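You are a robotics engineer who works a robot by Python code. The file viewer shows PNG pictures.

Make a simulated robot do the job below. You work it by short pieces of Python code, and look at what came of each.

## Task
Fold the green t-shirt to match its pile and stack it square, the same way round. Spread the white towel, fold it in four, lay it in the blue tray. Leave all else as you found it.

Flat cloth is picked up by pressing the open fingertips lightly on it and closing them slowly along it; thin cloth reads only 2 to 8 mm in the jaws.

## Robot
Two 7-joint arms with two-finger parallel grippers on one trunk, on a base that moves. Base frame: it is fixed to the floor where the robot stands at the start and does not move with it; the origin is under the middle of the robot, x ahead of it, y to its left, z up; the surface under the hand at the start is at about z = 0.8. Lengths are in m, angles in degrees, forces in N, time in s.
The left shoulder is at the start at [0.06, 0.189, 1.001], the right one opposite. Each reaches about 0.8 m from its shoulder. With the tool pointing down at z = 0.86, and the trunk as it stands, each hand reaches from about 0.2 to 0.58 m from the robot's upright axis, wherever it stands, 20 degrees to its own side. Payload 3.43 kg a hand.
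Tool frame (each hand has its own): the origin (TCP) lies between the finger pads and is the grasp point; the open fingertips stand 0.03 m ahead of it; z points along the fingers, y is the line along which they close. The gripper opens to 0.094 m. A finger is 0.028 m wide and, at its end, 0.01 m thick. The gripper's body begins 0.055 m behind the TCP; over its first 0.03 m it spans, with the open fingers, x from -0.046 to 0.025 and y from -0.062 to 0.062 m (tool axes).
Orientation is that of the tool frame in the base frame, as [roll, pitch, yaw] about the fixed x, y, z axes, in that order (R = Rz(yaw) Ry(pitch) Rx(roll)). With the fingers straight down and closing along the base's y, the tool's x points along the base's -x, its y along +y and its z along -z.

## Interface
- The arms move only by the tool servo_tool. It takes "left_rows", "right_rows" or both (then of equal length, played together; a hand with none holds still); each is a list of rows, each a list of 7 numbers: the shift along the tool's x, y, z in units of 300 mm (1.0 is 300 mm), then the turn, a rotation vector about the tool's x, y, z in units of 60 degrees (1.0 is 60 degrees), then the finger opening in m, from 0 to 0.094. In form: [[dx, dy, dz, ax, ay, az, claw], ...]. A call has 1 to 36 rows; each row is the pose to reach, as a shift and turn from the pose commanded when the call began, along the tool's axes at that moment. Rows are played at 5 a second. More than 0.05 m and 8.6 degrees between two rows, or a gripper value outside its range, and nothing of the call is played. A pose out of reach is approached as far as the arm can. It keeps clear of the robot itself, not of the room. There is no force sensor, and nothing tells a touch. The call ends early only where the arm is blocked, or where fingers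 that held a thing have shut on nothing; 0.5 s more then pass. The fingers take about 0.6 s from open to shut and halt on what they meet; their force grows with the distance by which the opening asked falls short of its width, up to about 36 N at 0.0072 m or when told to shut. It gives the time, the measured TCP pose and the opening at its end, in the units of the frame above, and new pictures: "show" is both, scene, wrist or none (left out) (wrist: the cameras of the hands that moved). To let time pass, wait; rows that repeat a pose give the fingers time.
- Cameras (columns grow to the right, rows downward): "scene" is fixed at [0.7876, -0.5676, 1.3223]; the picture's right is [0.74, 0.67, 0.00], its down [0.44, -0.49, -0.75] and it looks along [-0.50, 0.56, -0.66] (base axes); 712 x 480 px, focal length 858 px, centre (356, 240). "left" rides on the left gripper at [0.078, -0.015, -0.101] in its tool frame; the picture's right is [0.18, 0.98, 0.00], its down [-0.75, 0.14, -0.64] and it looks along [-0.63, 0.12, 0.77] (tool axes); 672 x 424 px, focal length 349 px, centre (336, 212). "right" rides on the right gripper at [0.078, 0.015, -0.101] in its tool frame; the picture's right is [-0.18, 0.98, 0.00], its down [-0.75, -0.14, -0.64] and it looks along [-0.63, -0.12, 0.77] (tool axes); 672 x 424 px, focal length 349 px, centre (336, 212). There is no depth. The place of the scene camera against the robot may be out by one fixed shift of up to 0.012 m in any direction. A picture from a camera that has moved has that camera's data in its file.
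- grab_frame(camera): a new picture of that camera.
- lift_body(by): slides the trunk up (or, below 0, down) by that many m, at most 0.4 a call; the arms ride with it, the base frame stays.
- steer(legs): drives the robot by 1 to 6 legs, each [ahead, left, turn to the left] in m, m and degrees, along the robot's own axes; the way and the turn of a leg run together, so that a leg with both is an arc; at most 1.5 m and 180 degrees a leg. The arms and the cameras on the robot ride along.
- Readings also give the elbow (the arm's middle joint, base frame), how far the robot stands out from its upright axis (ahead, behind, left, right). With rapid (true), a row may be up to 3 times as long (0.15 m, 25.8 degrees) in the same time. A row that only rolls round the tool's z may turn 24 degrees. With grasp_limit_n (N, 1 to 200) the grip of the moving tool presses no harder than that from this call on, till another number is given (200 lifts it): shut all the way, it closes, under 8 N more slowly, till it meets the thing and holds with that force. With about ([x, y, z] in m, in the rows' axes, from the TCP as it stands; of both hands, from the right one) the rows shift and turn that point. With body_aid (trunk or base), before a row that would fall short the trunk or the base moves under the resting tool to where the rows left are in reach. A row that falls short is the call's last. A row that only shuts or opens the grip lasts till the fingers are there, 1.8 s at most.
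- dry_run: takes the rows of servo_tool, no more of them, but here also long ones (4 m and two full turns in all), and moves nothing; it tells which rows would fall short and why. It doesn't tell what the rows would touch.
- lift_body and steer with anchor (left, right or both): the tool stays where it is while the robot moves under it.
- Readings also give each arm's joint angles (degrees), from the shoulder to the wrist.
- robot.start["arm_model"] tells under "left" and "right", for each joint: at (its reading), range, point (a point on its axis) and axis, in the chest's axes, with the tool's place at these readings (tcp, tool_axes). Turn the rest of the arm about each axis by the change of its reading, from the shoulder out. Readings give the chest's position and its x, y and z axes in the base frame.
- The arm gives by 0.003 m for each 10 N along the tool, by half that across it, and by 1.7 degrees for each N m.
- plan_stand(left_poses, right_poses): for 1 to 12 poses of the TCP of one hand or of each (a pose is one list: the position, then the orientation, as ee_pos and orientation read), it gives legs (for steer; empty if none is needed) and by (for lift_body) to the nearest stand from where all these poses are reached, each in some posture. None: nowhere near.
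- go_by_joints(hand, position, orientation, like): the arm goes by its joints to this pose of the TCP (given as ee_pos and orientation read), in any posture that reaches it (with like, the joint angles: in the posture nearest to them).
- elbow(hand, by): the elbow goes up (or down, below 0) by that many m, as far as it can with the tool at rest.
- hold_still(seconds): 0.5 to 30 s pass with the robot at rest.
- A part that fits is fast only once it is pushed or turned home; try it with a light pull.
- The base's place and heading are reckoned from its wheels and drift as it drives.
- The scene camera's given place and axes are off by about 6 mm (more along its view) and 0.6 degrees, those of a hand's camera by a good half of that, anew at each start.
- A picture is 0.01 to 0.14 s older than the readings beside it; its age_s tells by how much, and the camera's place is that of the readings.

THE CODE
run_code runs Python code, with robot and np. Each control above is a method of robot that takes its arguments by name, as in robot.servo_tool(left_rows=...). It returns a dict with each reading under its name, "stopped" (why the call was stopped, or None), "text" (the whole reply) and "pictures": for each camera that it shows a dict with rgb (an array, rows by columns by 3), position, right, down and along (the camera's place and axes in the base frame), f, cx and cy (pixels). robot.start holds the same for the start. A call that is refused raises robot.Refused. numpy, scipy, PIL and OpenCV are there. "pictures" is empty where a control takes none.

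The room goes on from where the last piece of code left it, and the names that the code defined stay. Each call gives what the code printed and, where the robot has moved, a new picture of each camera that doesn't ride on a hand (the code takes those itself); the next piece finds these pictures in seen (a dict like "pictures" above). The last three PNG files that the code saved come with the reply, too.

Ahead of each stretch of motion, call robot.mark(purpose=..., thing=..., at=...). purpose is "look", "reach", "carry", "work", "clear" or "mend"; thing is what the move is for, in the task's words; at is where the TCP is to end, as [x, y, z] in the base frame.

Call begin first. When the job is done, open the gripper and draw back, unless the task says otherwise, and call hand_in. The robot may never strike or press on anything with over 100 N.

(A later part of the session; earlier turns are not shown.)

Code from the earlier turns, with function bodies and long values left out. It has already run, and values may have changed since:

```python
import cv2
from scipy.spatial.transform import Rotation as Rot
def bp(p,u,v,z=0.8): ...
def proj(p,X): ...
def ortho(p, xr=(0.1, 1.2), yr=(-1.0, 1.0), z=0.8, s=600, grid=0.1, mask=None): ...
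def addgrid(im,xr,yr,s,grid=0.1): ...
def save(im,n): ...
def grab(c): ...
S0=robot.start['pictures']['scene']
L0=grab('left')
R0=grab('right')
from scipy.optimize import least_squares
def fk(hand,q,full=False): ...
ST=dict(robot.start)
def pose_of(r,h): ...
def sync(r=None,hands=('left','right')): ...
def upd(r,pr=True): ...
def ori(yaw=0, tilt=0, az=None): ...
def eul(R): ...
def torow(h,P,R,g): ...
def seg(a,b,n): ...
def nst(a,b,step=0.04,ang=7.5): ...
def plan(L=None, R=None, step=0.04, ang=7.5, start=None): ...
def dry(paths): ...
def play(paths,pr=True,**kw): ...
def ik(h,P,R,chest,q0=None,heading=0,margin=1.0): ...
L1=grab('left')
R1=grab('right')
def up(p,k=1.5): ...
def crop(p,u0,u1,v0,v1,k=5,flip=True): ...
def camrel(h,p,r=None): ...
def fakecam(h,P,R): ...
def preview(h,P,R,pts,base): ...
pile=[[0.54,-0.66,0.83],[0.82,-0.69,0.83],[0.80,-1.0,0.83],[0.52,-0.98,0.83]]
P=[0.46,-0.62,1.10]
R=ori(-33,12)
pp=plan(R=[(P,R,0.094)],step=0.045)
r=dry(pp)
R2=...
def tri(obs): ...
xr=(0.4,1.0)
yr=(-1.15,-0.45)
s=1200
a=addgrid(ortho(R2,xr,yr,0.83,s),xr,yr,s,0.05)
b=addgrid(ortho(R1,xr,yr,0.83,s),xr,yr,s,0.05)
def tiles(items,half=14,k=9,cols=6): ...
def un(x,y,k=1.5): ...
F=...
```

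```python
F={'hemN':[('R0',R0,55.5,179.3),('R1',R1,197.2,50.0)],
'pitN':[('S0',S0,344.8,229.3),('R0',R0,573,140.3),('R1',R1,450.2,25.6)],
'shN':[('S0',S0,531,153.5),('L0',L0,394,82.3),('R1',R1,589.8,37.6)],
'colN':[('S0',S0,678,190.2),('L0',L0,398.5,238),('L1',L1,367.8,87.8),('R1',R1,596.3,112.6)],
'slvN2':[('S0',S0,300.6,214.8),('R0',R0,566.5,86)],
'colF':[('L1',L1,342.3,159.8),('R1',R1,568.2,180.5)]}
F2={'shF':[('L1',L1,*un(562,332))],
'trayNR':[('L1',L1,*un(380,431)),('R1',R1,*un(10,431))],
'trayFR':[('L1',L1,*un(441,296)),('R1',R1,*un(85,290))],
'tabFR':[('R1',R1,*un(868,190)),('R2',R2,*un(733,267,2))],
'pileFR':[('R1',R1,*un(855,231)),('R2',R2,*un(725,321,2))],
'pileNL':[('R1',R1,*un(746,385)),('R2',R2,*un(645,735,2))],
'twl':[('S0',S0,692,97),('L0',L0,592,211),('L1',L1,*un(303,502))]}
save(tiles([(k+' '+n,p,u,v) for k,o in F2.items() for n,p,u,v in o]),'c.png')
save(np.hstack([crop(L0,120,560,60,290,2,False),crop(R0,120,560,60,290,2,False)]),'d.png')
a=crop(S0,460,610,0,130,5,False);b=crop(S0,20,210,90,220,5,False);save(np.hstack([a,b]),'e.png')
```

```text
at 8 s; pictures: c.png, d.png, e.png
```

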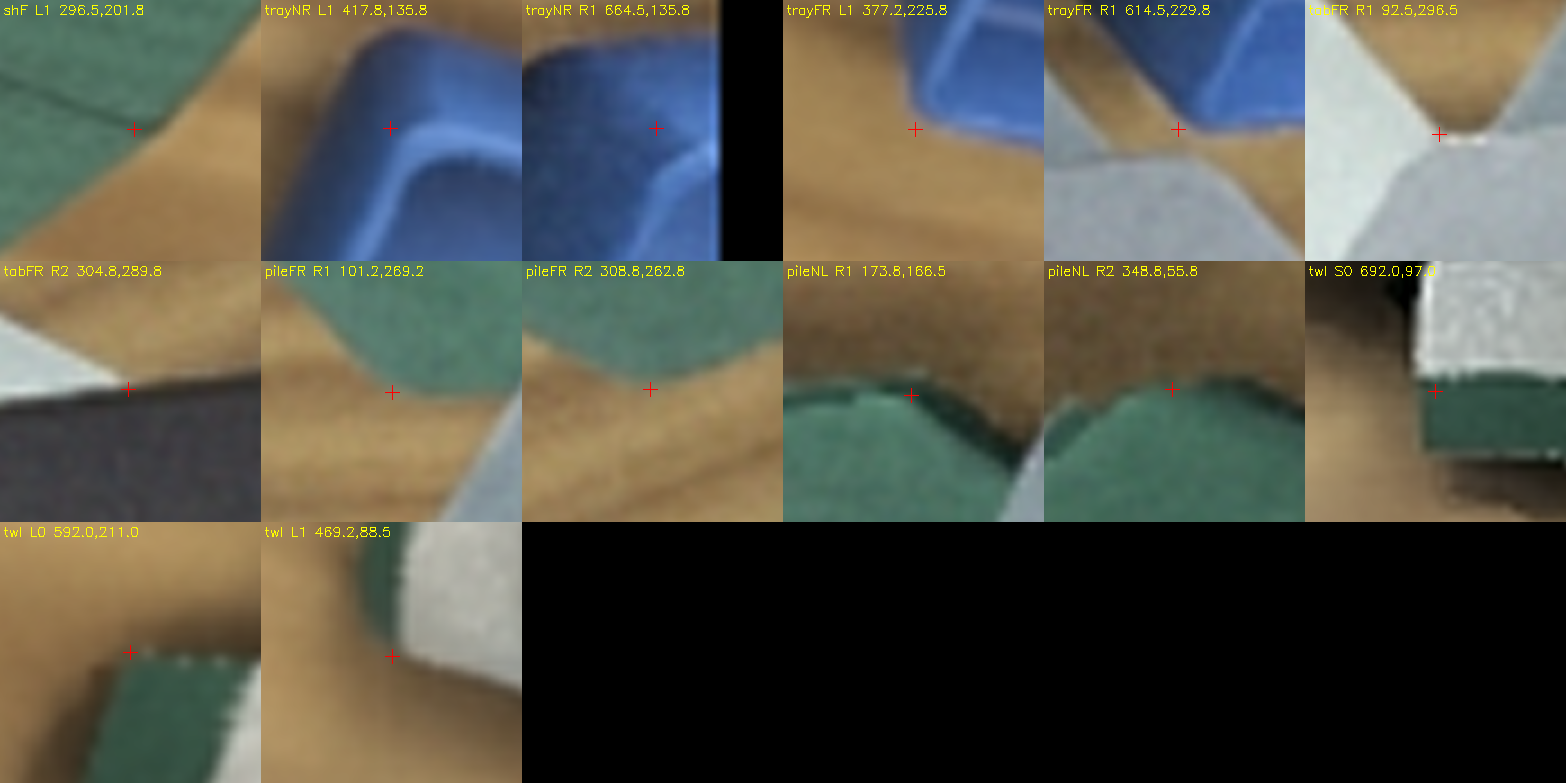

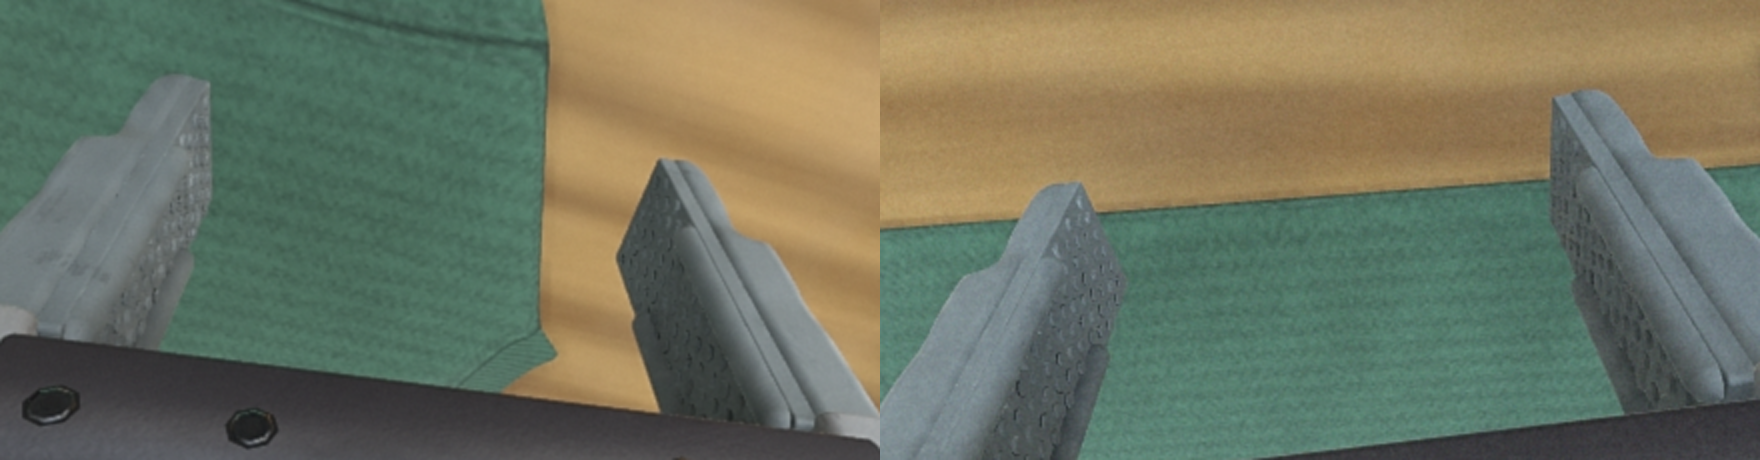

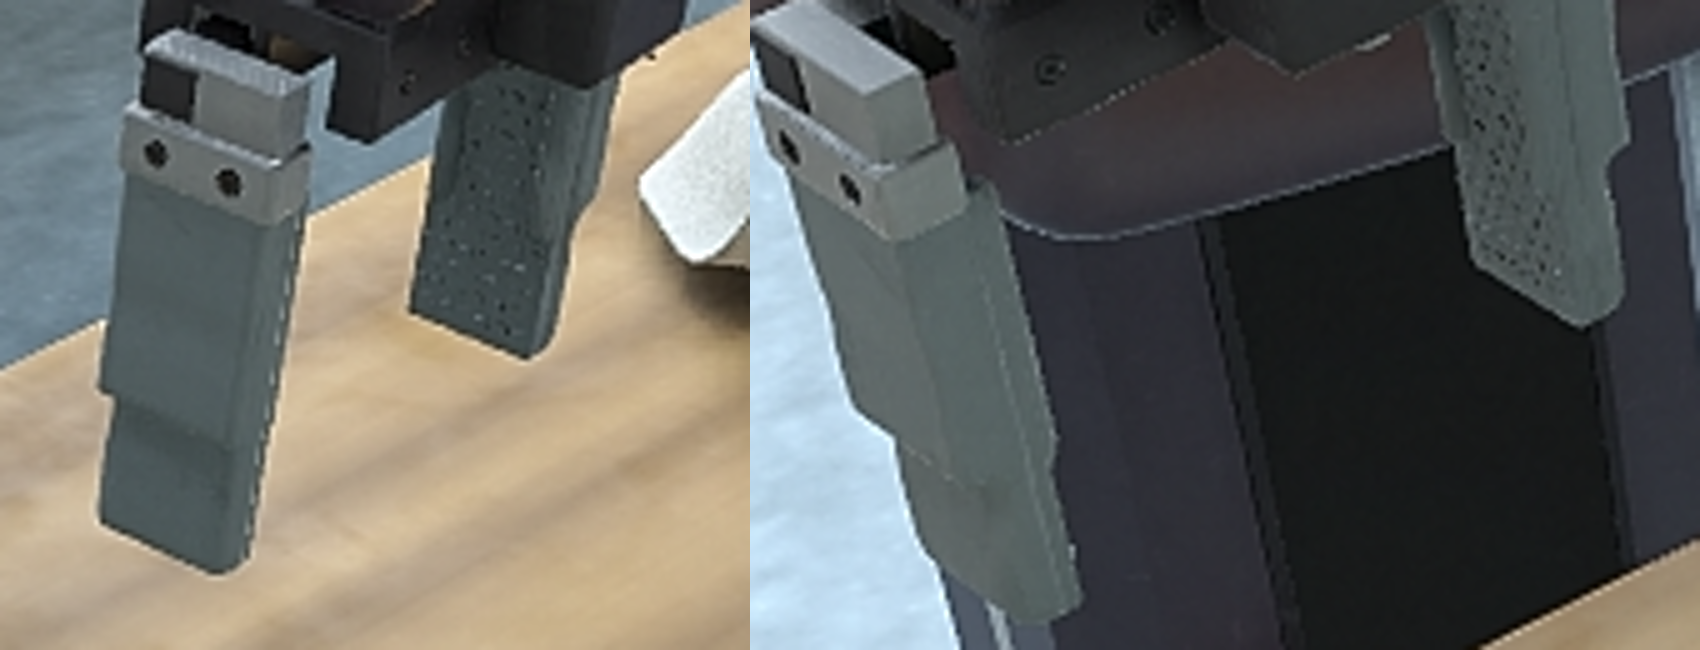

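```python
F['trayNR']=[('L1',L1,419.8,136.3),('R1',R1,666,140)]
F['trayFR']=[('L1',L1,378,223.3),('R1',R1,617,228.5)]
F['pileFR']=[('R1',R1,100.3,268.3),('R2',R2,308.8,262.2)]
F['pileNL']=[('R1',R1,173,167),('R2',R2,347,56.3)]
TIP={'L':[((1,-1),224.3,100.8),((-1,-1),225.8,157.8),((1,1),450.8,139.3),((-1,1),428.3,188.8)],
     'R':[((1,-1),219.3,150.8),((-1,-1),243.8,199.8),((1,1),456.3,108.3),((-1,1),455.3,168.8)]}
STIP=[('left',(1,1),541.4,61.8),('left',(-1,1),565,71.6),('right',(1,1),164.4,142),('right',(-1,1),186.2,155.4)]
def corr(p,c):
    B=np.array([p['right'],p['down'],p['along']]).T
    B2=B@Rot.from_rotvec(np.radians(c[3:6])).as_matrix()
    q=dict(p);q['position']=np.array(p['position'])+B@(np.array(c[:3])/1000);q['right'],q['down'],q['along']=B2.T;return q
keys=list(F)
X0=np.array([tri([x[1:] for x in F[k]])[0] for k in keys])
def res(v):
    C={'L':v[0:6],'R':v[6:12],'S':v[12:18]}; hw,hy,tz=v[18:21]; off={'left':v[21:24],'right':v[24:27]}; X=v[27:].reshape(-1,3); e=[]
    for k,x in zip(keys,X):
        for n,p,u,w in F[k]: e+=list((proj(corr(p,C[n[0]]),x)[0]-[u,w])/(1.0 if k[:4] not in('tray','pile') else 1.5))
    for n,h,p in(('L','left',L0),('R','right',R0)):
        P,R=pose_of(robot.start,h)
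        for (a,b),u,w in TIP[n]: e+=list((proj(corr(p,C[n]),P+R@np.array([a*hw,b*hy,tz])/1000)[0]-[u,w])/1.0)
    for h,(a,b),u,w in STIP:
        P,R=pose_of(robot.start,h); e+=list((proj(corr(S0,C['S']),P+off[h]/1000+R@np.array([a*hw,b*hy,tz])/1000)[0]-[u,w])/1.0)
    for n in 'LR': e+=list(C[n][:3]/2.2)+list(C[n][3:]/0.25)
    e+=list(C['S'][:3]/8)+list(C['S'][3:]/0.4)+[(hw-14)/2,(hy-47)/1,(tz-30)/1]+list(v[21:27]/2)
    zz=[X[keys.index(k),2] for k in('hemN','pitN','shN','colN','colF')]
    e+=list((np.array(zz)-np.mean(zz))/0.003)
    return np.array(e)
so=least_squares(res,np.r_[np.zeros(18),14,47,30,np.zeros(6),X0.ravel()],x_scale='jac')
v=so.x;np.set_printoptions(suppress=True,precision=4,linewidth=160)
print(v[:27].round(2)); print(so.cost, res(v).round(1))
for k,x in zip(keys,v[27:].reshape(-1,3)):print(k,x)
CC={'left':v[0:6],'right':v[6:12],'scene':v[12:18]}
```

```text
[-0.05  2.89 -2.44 -0.16  0.07  0.1  -1.27  0.04  3.09  0.48 -0.19 -0.12  7.37  2.69 -7.98  0.05  0.52 -0.38 13.61 48.15 30.35  0.64  0.29 -0.09  0.47  1.31
  0.6 ]
13.21228499712371 [ 0.3  0.1 -0.6 -0.3  0.3 -0.1 -0.2  0.  -0.1 -0.4  0.9 -0.3 -0.4 -0.2  0.  -0.7 -0.2 -0.1 -0.3  0.1  0.7  0.3 -0.   0.  -0.3  0.4  0.3  0.1  0.  -0.1  0.
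  0.1  0.  -0.  -0.   0.  -0.   0.   0.  -0.1 -0.2  0.2  0.1 -0.2 -0.2 -0.4  0.2  0.1  0.  -0.4 -0.2  0.3 -0.   0.1  0.5  0.4  0.9 -0.8 -0.6  0.9  0.1  0.7
 -0.7 -0.5 -0.3  0.1  0.1 -0.1  0.2  0.4 -0.5 -0.2 -0.   1.3 -1.1 -0.6  0.3  0.4 -0.6  0.   1.4  1.9 -0.8 -0.5  0.9  0.3 -1.   0.1  1.3 -0.9 -0.2  1.2  0.3
  0.3  0.1 -0.   0.2  0.7  0.3  0.3  0.2 -0.1 -0.4 -0. ]
hemN [ 0.3457 -0.5317  0.8036]
pitN [ 0.3875 -0.1183  0.8035]
shN [0.448  0.1053 0.8026]
colN [0.5895 0.1526 0.8016]
slvN2 [ 0.3425 -0.1324  0.8038]
colF [0.7423 0.1359 0.8027]
trayNR [0.639  0.2559 0.8528]
trayFR [0.8548 0.2366 0.8543]
pileFR [ 0.7689 -0.9742  0.8485]
pileNL [ 0.5383 -0.667   0.8253]
at 8 s; pictures: none, as the robot has not moved
```

```python
def grab(c):
    return corr(robot.grab_frame(camera=c)['pictures'][c],CC[c])
S0c=corr(S0,CC['scene']);L1c=corr(L1,CC['left']);R1c=corr(R1,CC['right']);R2c=corr(R2,CC['right'])
S1=grab('scene')
# column: black strip edges, symmetric about y=0
for (u1,v1),(u2,v2) in [((84,0),(169,0)),((134,235),(196,205))]:
    o=S1['position'];a=bp(S1,u1,v1,0.5)-o;b=bp(S1,u2,v2,0.5)-o
    t=(-2*o[1])/(a[1]/a[0]+b[1]/b[0]); print('x',o[0]+t,'y',o[1]+t*a[1]/a[0],'z',o[2]+t*a[2]/a[0])
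print('edge',bp(S1,0,302),bp(S1,300,155),bp(S1,608,0))
print('leg behind',bp(S1,248,124,0))
print('sleeve top',bp(S1,343,126,0.803))
for n,p,x,y in [('hemF',R1c,613,254),('pitF',R1c,369,267),('slvF2',R1c,381,245),('shF',L1c,558,332),('slvF1',L1c,647,266),('tabR',R1c,1007,347),('tabFR',R1c,864,191),('tabF',R1c,500,208),('tabF2',R1c,5,236),('tabL',L1c,2,567),('tabL2',L1c,160,380)]:
    print(n,bp(p,*un(x,y),0.803))
print(robot.plan_stand(left_poses=[[0.97,-0.05,0.825]+list(eul(ori(-6,35)))],right_poses=[[0.83,-0.56,0.825]+list(eul(ori(-6,20)))])['text'])
P=[0.14,-0.50,1.08];R=ori(10,-12)
pp=plan(R=[(P,R,0.094)],step=0.045); r=dry(pp)
```

```text
x -0.09420908860477128 y -0.06151952659428617 z 0.8539181765991553
x -0.09708942802523168 y -0.05953959377584894 z 0.47341232688403045
edge [ 0.2331 -0.385   0.8   ] [ 0.2696 -0.0594  0.8   ] [0.3233 0.4856 0.8   ]
leg behind [-0.7432  0.7218  0.    ]
sleeve top [0.269  0.0077 0.803 ]
hemF [ 0.8379 -0.5825  0.803 ]
pitF [ 0.8836 -0.1709  0.803 ]
slvF2 [ 0.9346 -0.1929  0.803 ]
shF [0.8678 0.0622 0.803 ]
slvF1 [ 1.0351 -0.0671  0.803 ]
tabR [ 0.5395 -1.0902  0.803 ]
tabFR [ 0.9167 -1.1171  0.803 ]
tabF [ 0.9961 -0.4151  0.803 ]
tabF2 [1.0811 0.4567 0.803 ]
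tabL [0.4284 0.6234 0.803 ]
tabL2 [0.6811 0.5992 0.803 ]
legs: [[0.3, -0.225, 0.0], [0.0, 0.0, -15.0]]
by: -0.3
every row is in reach
at 8 s; pictures: scene
```

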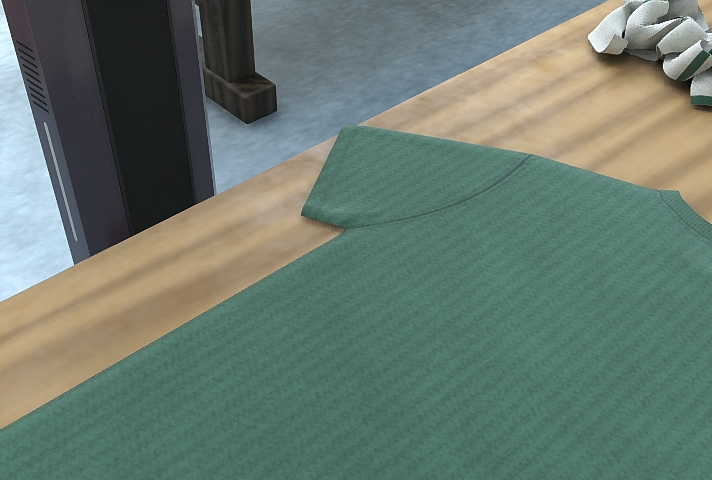

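```python
P=[0.16,-0.50,1.08];R=ori(10,-10)
pp=plan(R=[(P,R,0.094)],step=0.045)
robot.mark(purpose='look',thing='floor under the table',at=P)
play(pp); R3=grab('right'); save(up(R3,2),'r.png')
xr=(-0.3,1.0);yr=(-1.4,0.8);s=500
save(addgrid(ortho(R3,xr,yr,0.0,s),xr,yr,s),'o.png')
```

```text
t 11.1 stopped: None
  left [0.4497, 0.0647, 1.3123] [179.8, 0.0, -179.8] w 0.094 q [-17.5, 17.8, 15.8, 91.4, -0.1, 55.0, 17.8]
  right [0.1588, -0.4986, 1.0819] [180.0, -9.9, -170.3] w 0.094 q [66.4, 38.1, 24.7, 108.7, -41.7, 14.4, -35.2]
  base [0.0001, 0.0029, -0.2] chest [0.0017, -0.0021, 1.3804] out [0.5, 0.23, 0.27, 0.56]
at 11 s; pictures: scene, r.png, o.png
```

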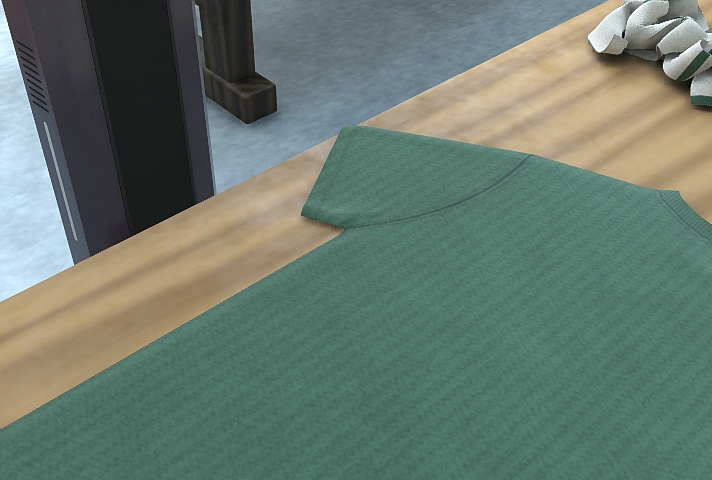

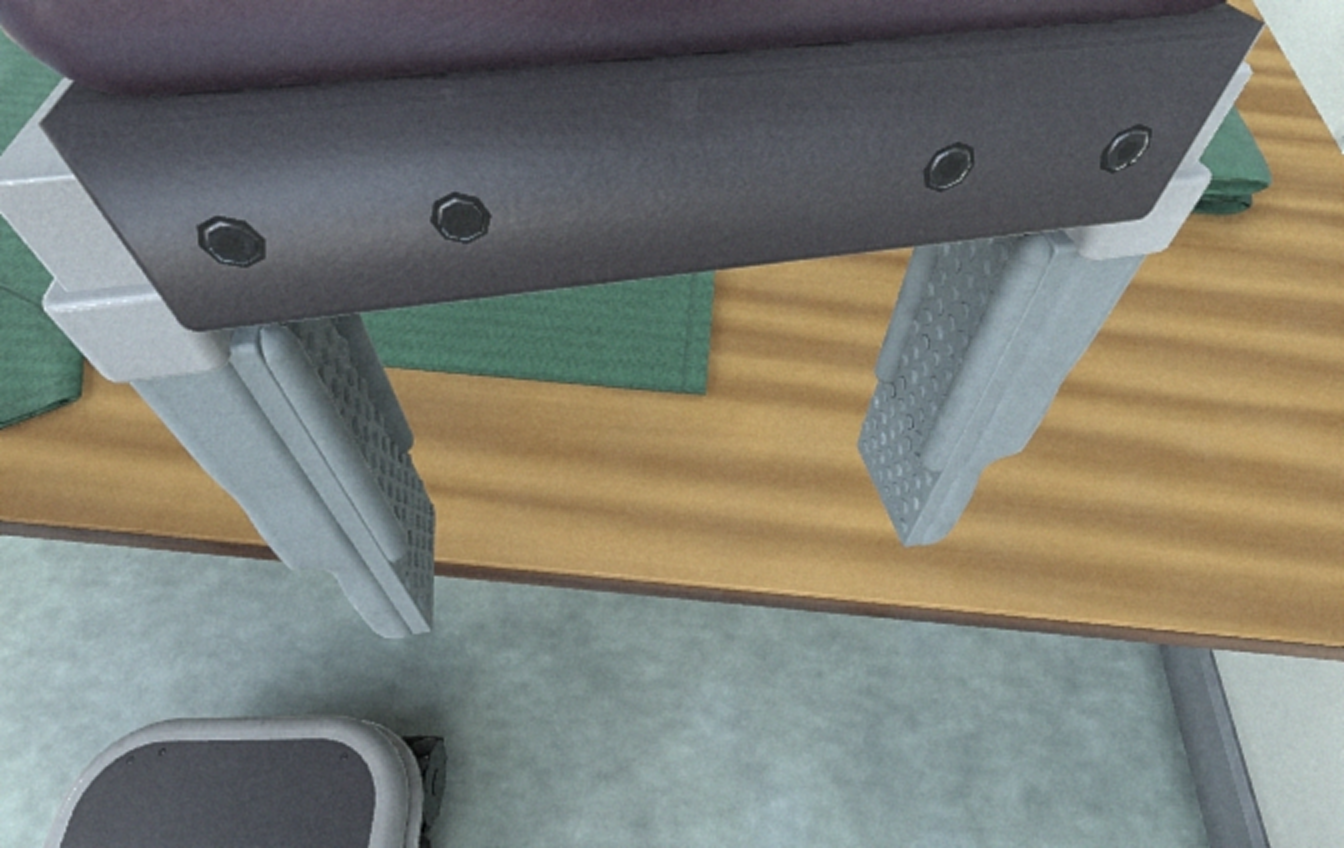

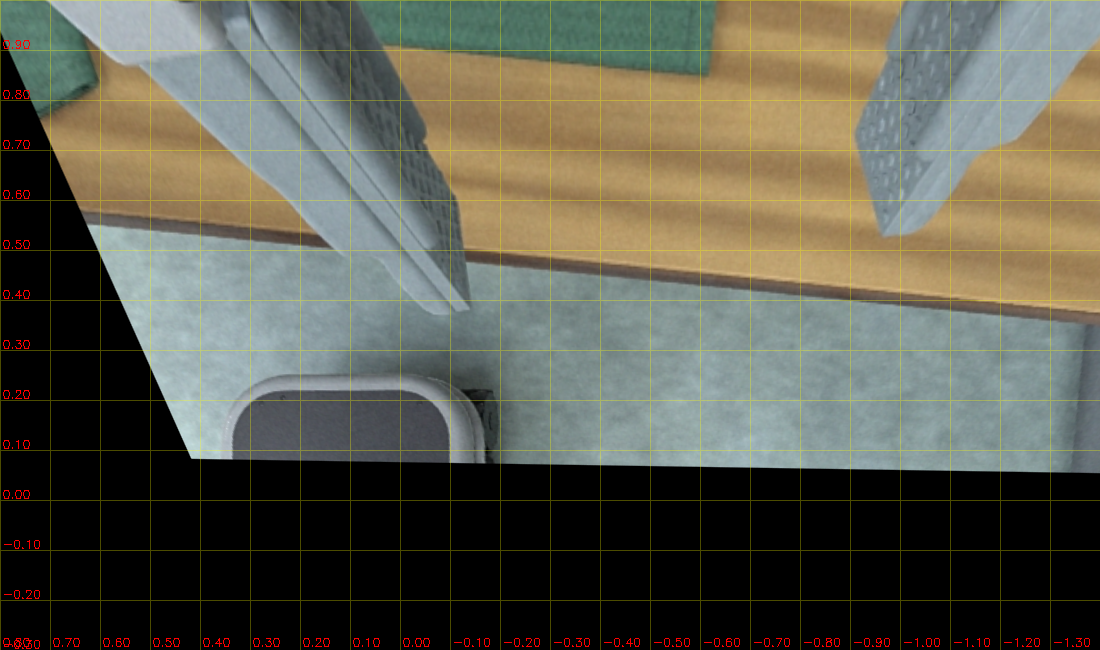

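```python
TH=-5.9
RT=Rot.from_euler('z',TH,degrees=True).as_matrix()
def Wd(u,v,z): return RT@np.array([u,v,z],float)
def Tb(X): return RT.T@np.asarray(X,float)
def tcam(p):
    q=dict(p)
    for k in('position','right','down','along'): q[k]=RT.T@np.array(p[k])
    return q
def oview(p,ur,vr,z=0.803,s=1000,g=0.05): return addgrid(ortho(tcam(p),ur,vr,z,s),ur,vr,s,g)
ur=(0.55,0.95);vr=(-0.98,-0.50);s=1100
rows=[np.hstack([oview(p,ur,vr,z,s) for p in(R1c,R2c,R3)]) for z in(0.83,0.845)]
save(np.vstack(rows),'o.png')
save(crop(R3,580,672,40,125,9),'c.png')
# wall corner as a vertical line
def ray(p,u,v):
    d=np.array(p['along'])+np.array(p['right'])*(u-p['cx'])/p['f']+np.array(p['down'])*(v-p['cy'])/p['f'];return np.array(p['position']),d/np.linalg.norm(d)
o1,d1=ray(R1c,*un(970,232));o2,d2=ray(R2c,*un(866,290,2))
t=np.linalg.solve(np.array([d1[:2],-d2[:2]]).T,(o2-o1)[:2]);print('wall corner',Tb(o1+t[0]*d1))
```

```text
wall corner [ 0.7182 -0.8949  0.9743]
at 11 s; pictures: o.png, c.png
```

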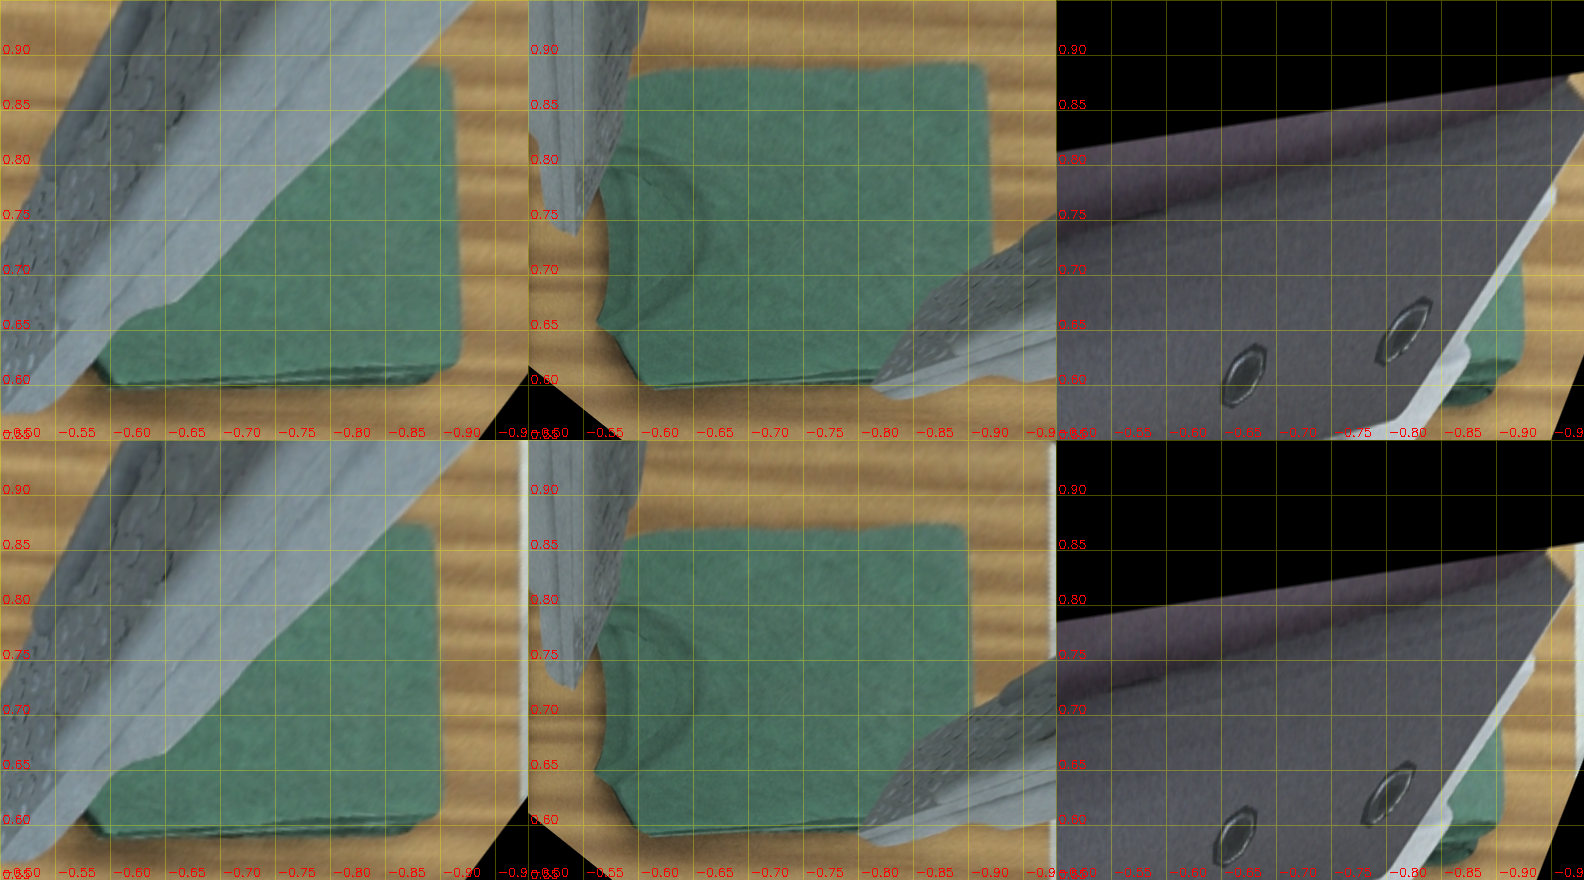

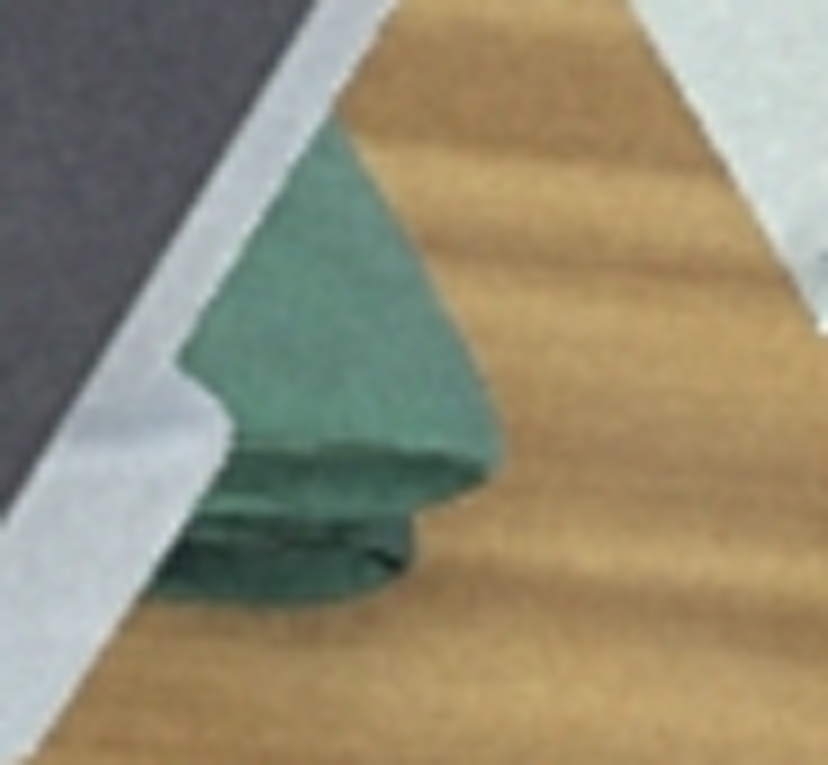

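```python
def PT(u,v,z,yaw=0,tilt=0,g=0.0,az=None):
    # pose from the fingertip's place in table axes; z is the height of the lowest tip corner
    R=ori(TH+yaw,tilt,None if az is None else TH+az)
    low=abs(R[2,0])*0.0136
    return (Wd(u,v,z+low)-0.03*R[:,2],R,g)
def chk(h,poses,base,cz,q=None,pr=True):
    ch=Wd(base[0],base[1],cz); q=q if q is not None else ST[h+'_joint angles']; o=[]
    for P,R,g in poses:
        q,e,a=ik(h,P,R,ch,q,TH+base[2]); o.append((e,a))
        if pr: print(h,Tb(P).round(3),'err',round(e,1),round(a,1),q.round(0))
    return o
chk('left',[PT(0.305,0.02,0.9,34,0),PT(0.305,0.02,0.8,34,0),PT(0.5,0.02,0.96,0,0),PT(0.69,0.02,0.81,-34,0)],(0.11,-0.22,0),1.2)
chk('right',[PT(0.412,-0.45,0.9),PT(0.412,-0.45,0.8),PT(0.5,-0.45,0.88),PT(0.59,-0.45,0.81,0,-20)],(0.11,-0.22,0),1.2)
def legto(u,v,hd):
    x,y,h=ST['robot x, y, heading']; d=Rot.from_euler('z',-h,degrees=True).as_matrix()@(Wd(u,v,0)-np.array([x,y,0])); dh=TH+hd-h
    a=np.radians(dh)
    if abs(a)>1e-4:
        M=np.array([[np.sin(a),-(1-np.cos(a))],[1-np.cos(a),np.sin(a)]])/a; d2=np.linalg.solve(M,d[:2])
    else: d2=d[:2]
    return [float(d2[0]),float(d2[1]),float(dh)]
print(legto(0.11,-0.22,0))
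```

```text
left [0.305 0.02  0.93 ] err 0.0 0.0 [ 20.   1.  59. 130.   0. -10.  13.]
left [0.305 0.02  0.83 ] err 0.0 0.0 [ 20.  23.  72. 108.   0. -23.  13.]
left [0.5  0.02 0.99] err 0.0 0.0 [ 9. 11. 43. 98. -0. 27. -9.]
left [0.69 0.02 0.84] err 0.0 0.0 [  6.  73.  17.  47.  -0.  44. -40.]
right [ 0.412 -0.45   0.93 ] err 0.0 0.0 [ 10.  21.  37. 122.   1.   1. -11.]
right [ 0.412 -0.45   0.83 ] err 0.0 0.0 [ 10.  40.  43. 108.  -0. -11. -10.]
right [ 0.5  -0.45  0.91] err 0.0 0.0 [  7.  33.  31. 104.   0.  12.  -7.]
right [ 0.6   -0.45   0.843] err 0.6 0.5 [  5.  83. -12.  75.  -2.  54.  -3.]
[0.09902051352205184, -0.2281925414784096, -5.7]
at 11 s; pictures: none, as the robot has not moved
```

```python
def show_base():
    x,y,h=ST['robot x, y, heading'];print('base in table axes',Tb([x,y,0]).round(3),h-TH)
gl=PT(0.305,0.022,0.80,34,0,0.056); gr=PT(0.412,-0.455,0.80,0,0,0.056)
robot.mark(purpose='reach',thing='green t-shirt: near sleeve and near hem corner',at=[float(x) for x in gl[0]])
upd(robot.steer(legs=[legto(0.11,-0.22,0)]));show_base()
upd(robot.lift_body(by=-0.18)); sync()
pp=plan(L=[PT(0.305,0.022,0.85,34,0,0.056)],R=[PT(0.412,-0.455,0.85,0,0,0.056)],step=0.045)
r=dry(pp)
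if 'every row' in r['text']: play(pp)
L4=grab('left');R4=grab('right');S4=grab('scene')
save(np.hstack([up(L4,1.3),up(R4,1.3)]),'l.png')
save(np.hstack([oview(L4,(0.22,0.5),(-0.12,0.2),0.803,1600,0.02),oview(S4,(0.22,0.5),(-0.12,0.2),0.803,1600,0.02),oview(R4,(0.3,0.58),(-0.6,-0.3),0.803,1600,0.02)]),'o.png')
```

```text
t 13.6 stopped: None
  left [0.5406, -0.2152, 1.3126] [179.8, 0.0, 174.4] w 0.094 q [-17.4, 17.7, 15.8, 91.5, -0.1, 54.9, 17.7]
  right [0.1938, -0.746, 1.0821] [179.9, -9.9, -176.1] w 0.094 q [66.4, 38.0, 24.7, 108.7, -41.7, 14.4, -35.1]
  base [0.0881, -0.2295, -5.7] chest [0.0881, -0.2368, 1.3802] out [0.5, 0.26, 0.27, 0.56]
base in table axes [ 0.111 -0.219  0.   ] 0.20000000000000018
t 16.3 stopped: None
  left [0.5406, -0.2144, 1.133] [179.9, 0.0, 174.4] w 0.094 q [-17.5, 17.7, 16.0, 91.1, -0.1, 55.1, 17.8]
  right [0.1935, -0.7457, 0.9028] [-180.0, -9.9, -176.2] w 0.094 q [66.4, 37.7, 25.2, 108.3, -41.2, 14.6, -35.6]
  base [0.0881, -0.2293, -5.6] chest [0.0876, -0.2354, 1.2004] out [0.5, 0.26, 0.27, 0.56]
left hand would fall short: row 8, 9 (row 8: the arm would meet the robot's body; short by 0.046 m and 4.0 degrees; another posture of the arm reaches the last pose; with body_aid the robot looks for a place from which the rows are in reach)
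at 16 s; pictures: scene, l.png, o.png
```

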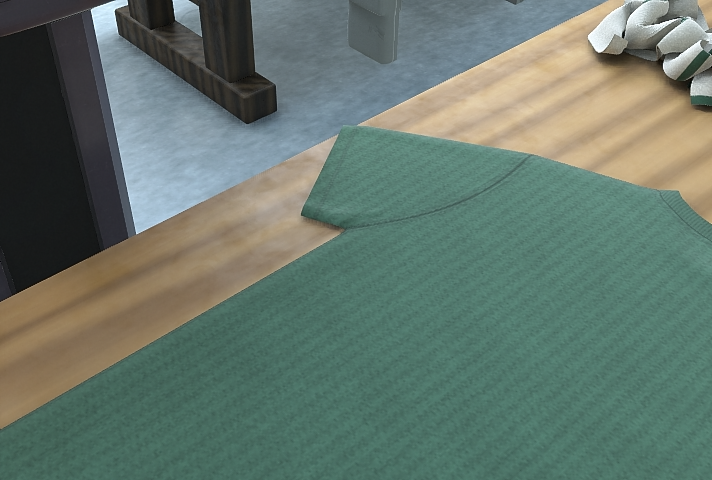

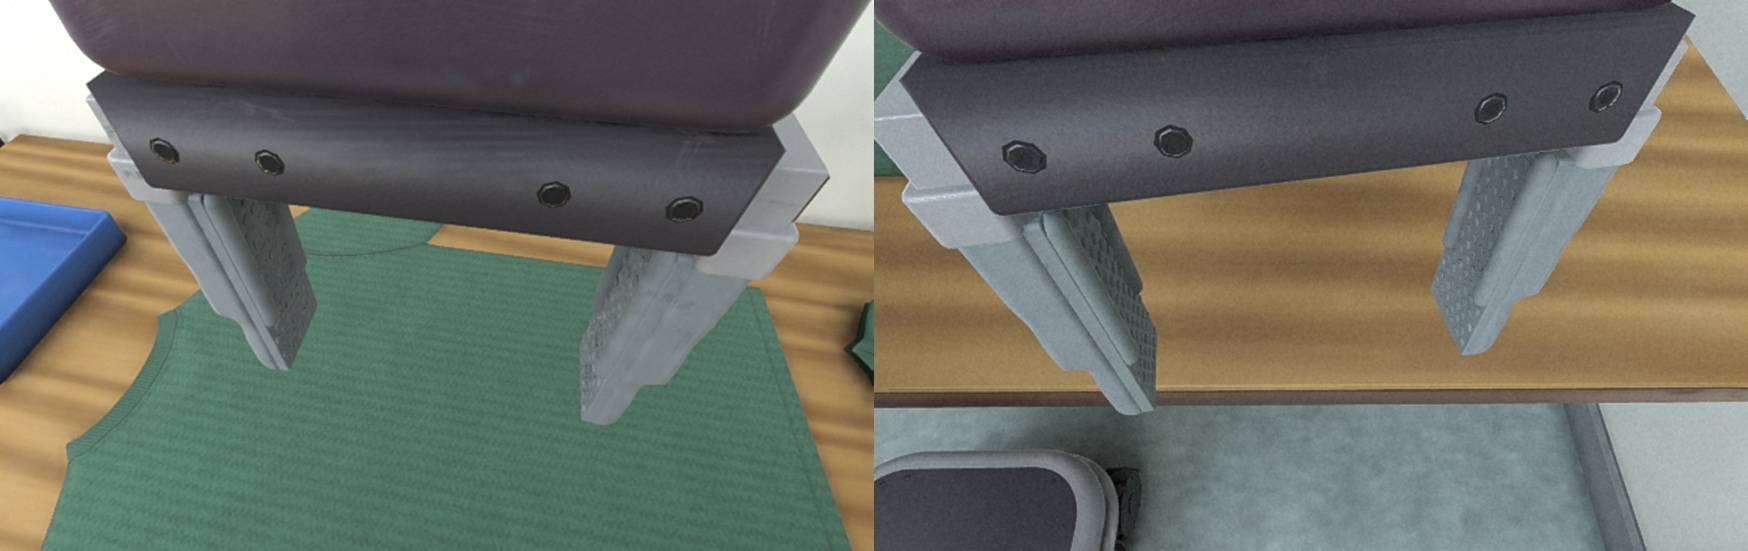

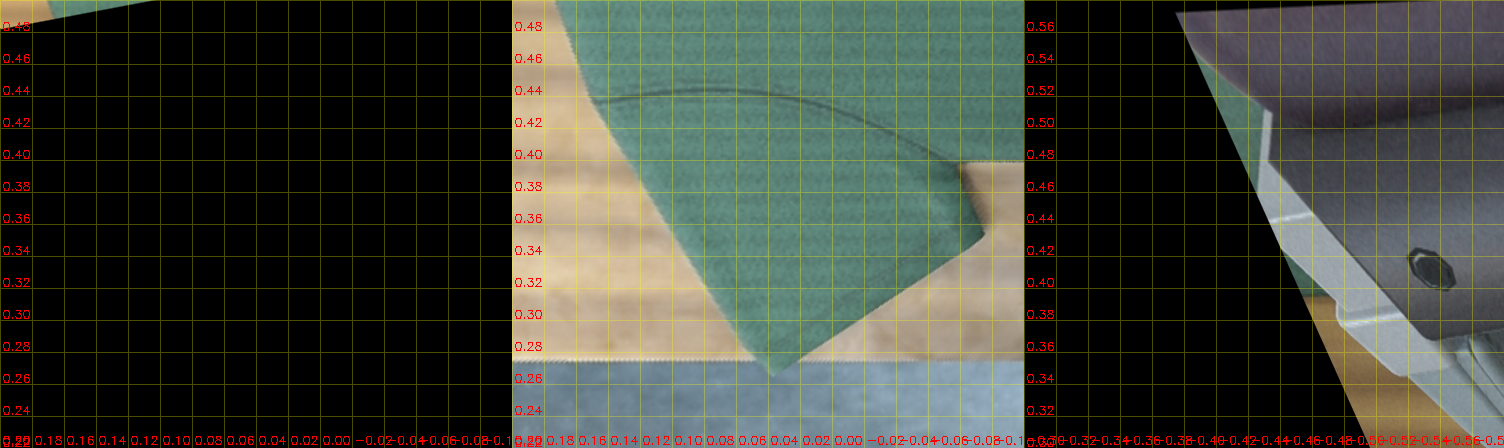

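```python
def dq(L=None,R=None,step=0.049,ang=8.5):
    pp=plan(L=L,R=R,step=step,ang=ang)
    kw={h+'_rows':[torow(h,*x) for x in p] for h,p in pp.items()}
    return robot.dry_run(**kw)['text']
for u,v,yaw,tilt in [(0.305,0.022,34,-10),(0.305,0.022,34,-20),(0.305,0.022,0,0),(0.305,0.022,60,0),(0.33,0.035,34,0),(0.33,0.035,34,-10),(0.305,0.022,0,-10)]:
    print(u,v,yaw,tilt,dq(L=[PT(u,v,0.85,yaw,tilt,0.056),PT(u,v,0.795,yaw,tilt,0.056)])[:150])
```

```text
0.305 0.022 34 -10 left hand would fall short: row 8, 9, 10, 11 (row 8: the arm would meet the robot's body; short by 0.01 m and 1.0 degrees; another posture of the arm 
0.305 0.022 34 -20 left hand would fall short: row 9, 10, 11 (row 9: the arm would meet the robot's body; short by 0.007 m and 1.0 degrees; another posture of the arm re
0.305 0.022 0 0 left hand would fall short: row 7, 8, 9, 10, 11 (row 7: the arm would meet the robot's body; short by 0.025 m and 0.0 degrees; another posture of the 
0.305 0.022 60 0 left hand would fall short: row 9, 10 (row 9: the arm would meet the robot's body; short by 0.026 m and 4.0 degrees; another posture of the arm reache
0.33 0.035 34 0 left hand would fall short: row 8, 9, 10, 11 (row 8: the arm would meet the robot's body; short by 0.005 m and 0.0 degrees; another posture of the arm
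0.33 0.035 34 -10 every row is in reach
0.305 0.022 0 -10 left hand would fall short: row 8, 9, 10, 11 (row 8: the arm would meet the robot's body; short by 0.036 m and 1.0 degrees; another posture of the arm
at 16 s; pictures: scene
```

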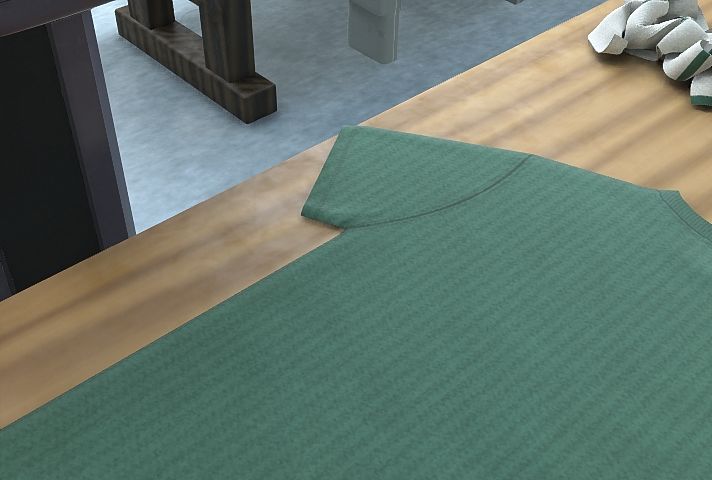

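```python
for du,dz in [(0,0.06),(0,0.1),(0.03,0),(0.04,0),(0.05,0),(0.03,0.05)]:
    t=dq(L=[PT(0.305+du,0.022,0.85-dz,34,0,0.056),PT(0.305+du,0.022,0.795-dz,34,0,0.056),PT(0.36+du,0.022,0.88-dz,25,0,0),PT(0.5+du,0.022,0.96-dz,0,0,0),PT(0.69+du,0.022,0.81-dz,-30,0,0)])
    print(du,dz,t[:200])
```

```text
0 0.06 every row is in reach
0 0.1 every row is in reach
0.03 0 left hand would fall short: row 8 (row 8: the arm would meet the robot's body; short by 0.039 m and 3.0 degrees; another posture of the arm reaches the last pose; with body_aid the robot looks for a p
0.04 0 every row is in reach
0.05 0 left hand would fall short: row 22 (row 22: joint 6 at its end (1 is at the shoulder); short by 0.011 m and 1.0 degrees; no clear posture reaches the last pose from here; it does with the base 0.1 m a
0.03 0.05 every row is in reach
at 16 s; pictures: scene
```

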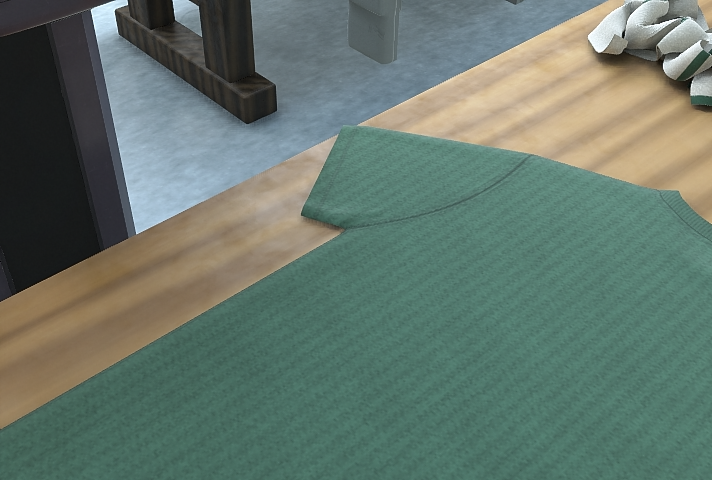

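```python
upd(robot.lift_body(by=0.07),False); sync()
pp=plan(L=[PT(0.305,0.022,0.83,34,0,0.056)],R=[PT(0.412,-0.455,0.83,0,0,0.056)],step=0.045)
r=dry(pp)
if 'every row' in r['text']: play(pp)
L4=grab('left');R4=grab('right');S4=grab('scene')
save(np.hstack([up(L4,1.3),up(R4,1.3)]),'l.png')
save(np.hstack([oview(L4,(0.22,0.5),(-0.12,0.2),0.803,1600,0.02),oview(S4,(0.22,0.5),(-0.12,0.2),0.803,1600,0.02),oview(R4,(0.3,0.58),(-0.6,-0.3),0.803,1600,0.02)]),'o.png')
```

```text
every row is in reach
t 21.2 stopped: None
  left [0.3057, -0.0079, 0.8606] [-179.9, 0.1, -152.1] w 0.056 q [23.5, 33.3, 72.2, 100.1, -0.2, -25.7, 10.4]
  right [0.3643, -0.4952, 0.8602] [179.9, -0.1, 173.8] w 0.0556 q [10.1, 25.2, 80.0, 75.0, -32.4, -0.2, 22.6]
  base [0.0881, -0.2293, -5.6] chest [0.0881, -0.2337, 1.2677] out [0.36, 0.26, 0.34, 0.28]
at 21 s; pictures: scene, l.png, o.png
```

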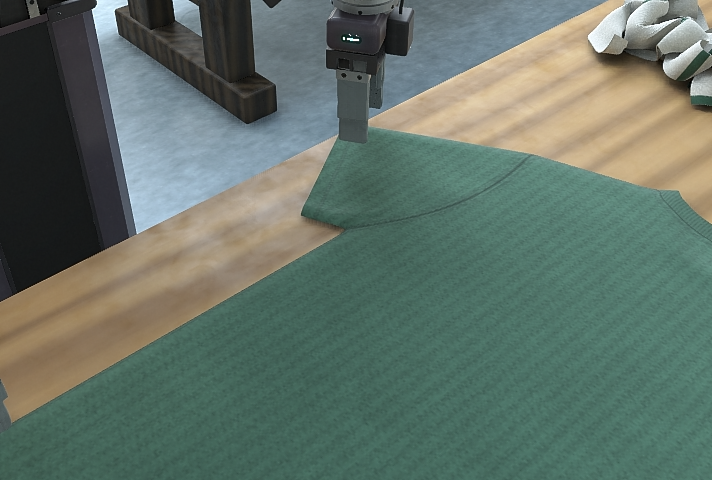

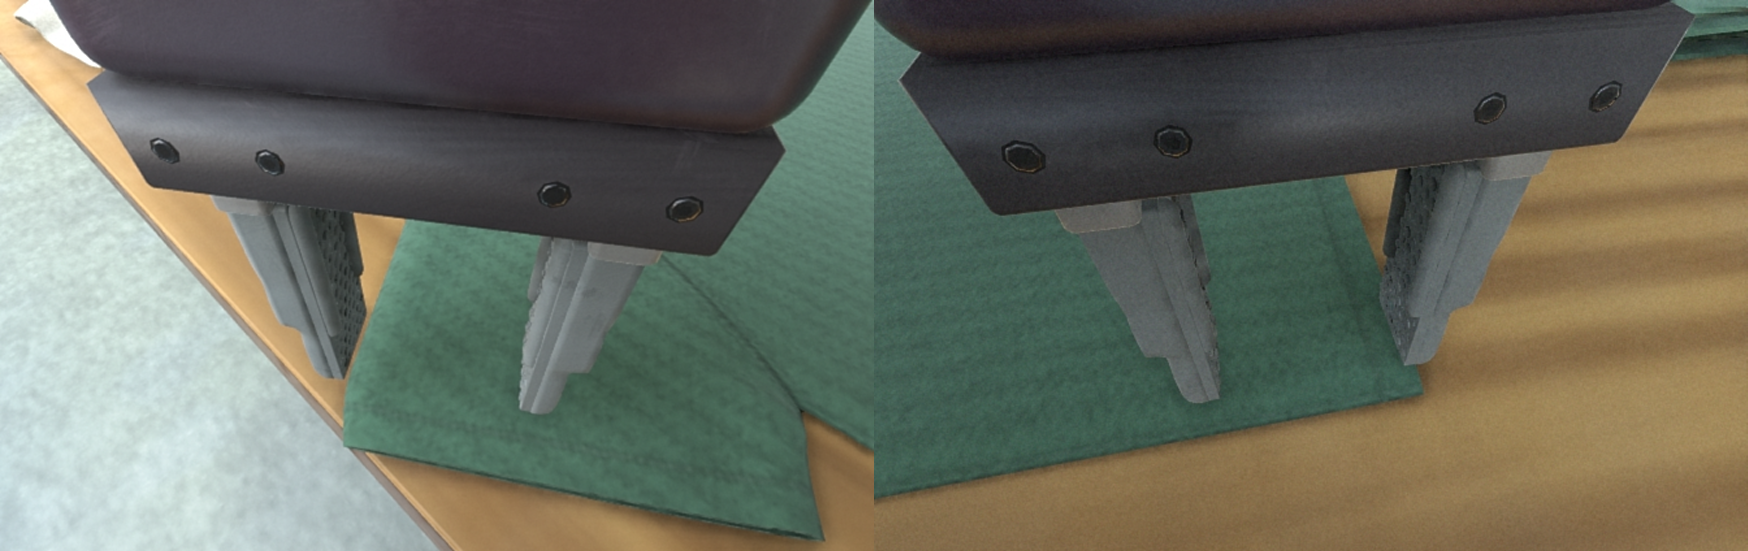

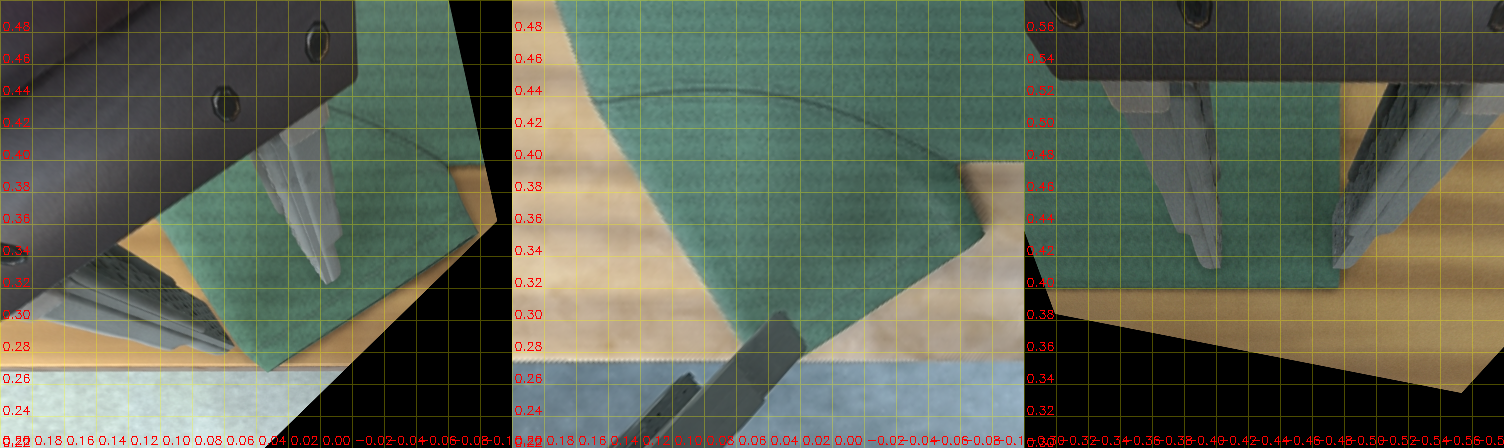

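```python
def tipT(h,r=None):
    P,R=pose_of(r or ST,h); t=P+0.03*R[:,2]; t[2]-=abs(R[2,0])*0.0136+abs(R[2,1])*ST[h+'_gripper_width']/2; return Tb(t)
def tips(): print('tips',tipT('left').round(4),tipT('right').round(4),'w',ST['left_gripper_width'],ST['right_gripper_width'])
pp=plan(L=[PT(0.312,0.016,0.808,34,0,0.056),PT(0.312,0.016,0.799,34,0,0.056)],R=[PT(0.414,-0.458,0.808,0,0,0.056),PT(0.414,-0.458,0.799,0,0,0.056)],step=[0.02,0.005])
play(pp);tips()
L5=grab('left');R5=grab('right')
save(np.hstack([up(L5,1.3),up(R5,1.3)]),'l.png')
```

```text
t 22.3 stopped: None
  left [0.3114, -0.0142, 0.8321] [-179.8, 0.2, -152.0] w 0.056 q [20.5, 40.2, 72.5, 93.0, -0.3, -26.0, 13.5]
  right [0.3661, -0.4985, 0.8335] [-179.8, 0.1, 173.8] w 0.0556 q [10.5, 30.6, 83.3, 65.7, -32.3, 0.3, 22.2]
  base [0.0881, -0.2293, -5.7] chest [0.0871, -0.2336, 1.268] out [0.36, 0.26, 0.33, 0.28]
tips [0.3114 0.0179 0.802 ] [ 0.4155 -0.4583  0.8034] w 0.056 0.0556
at 22 s; pictures: scene, l.png
```

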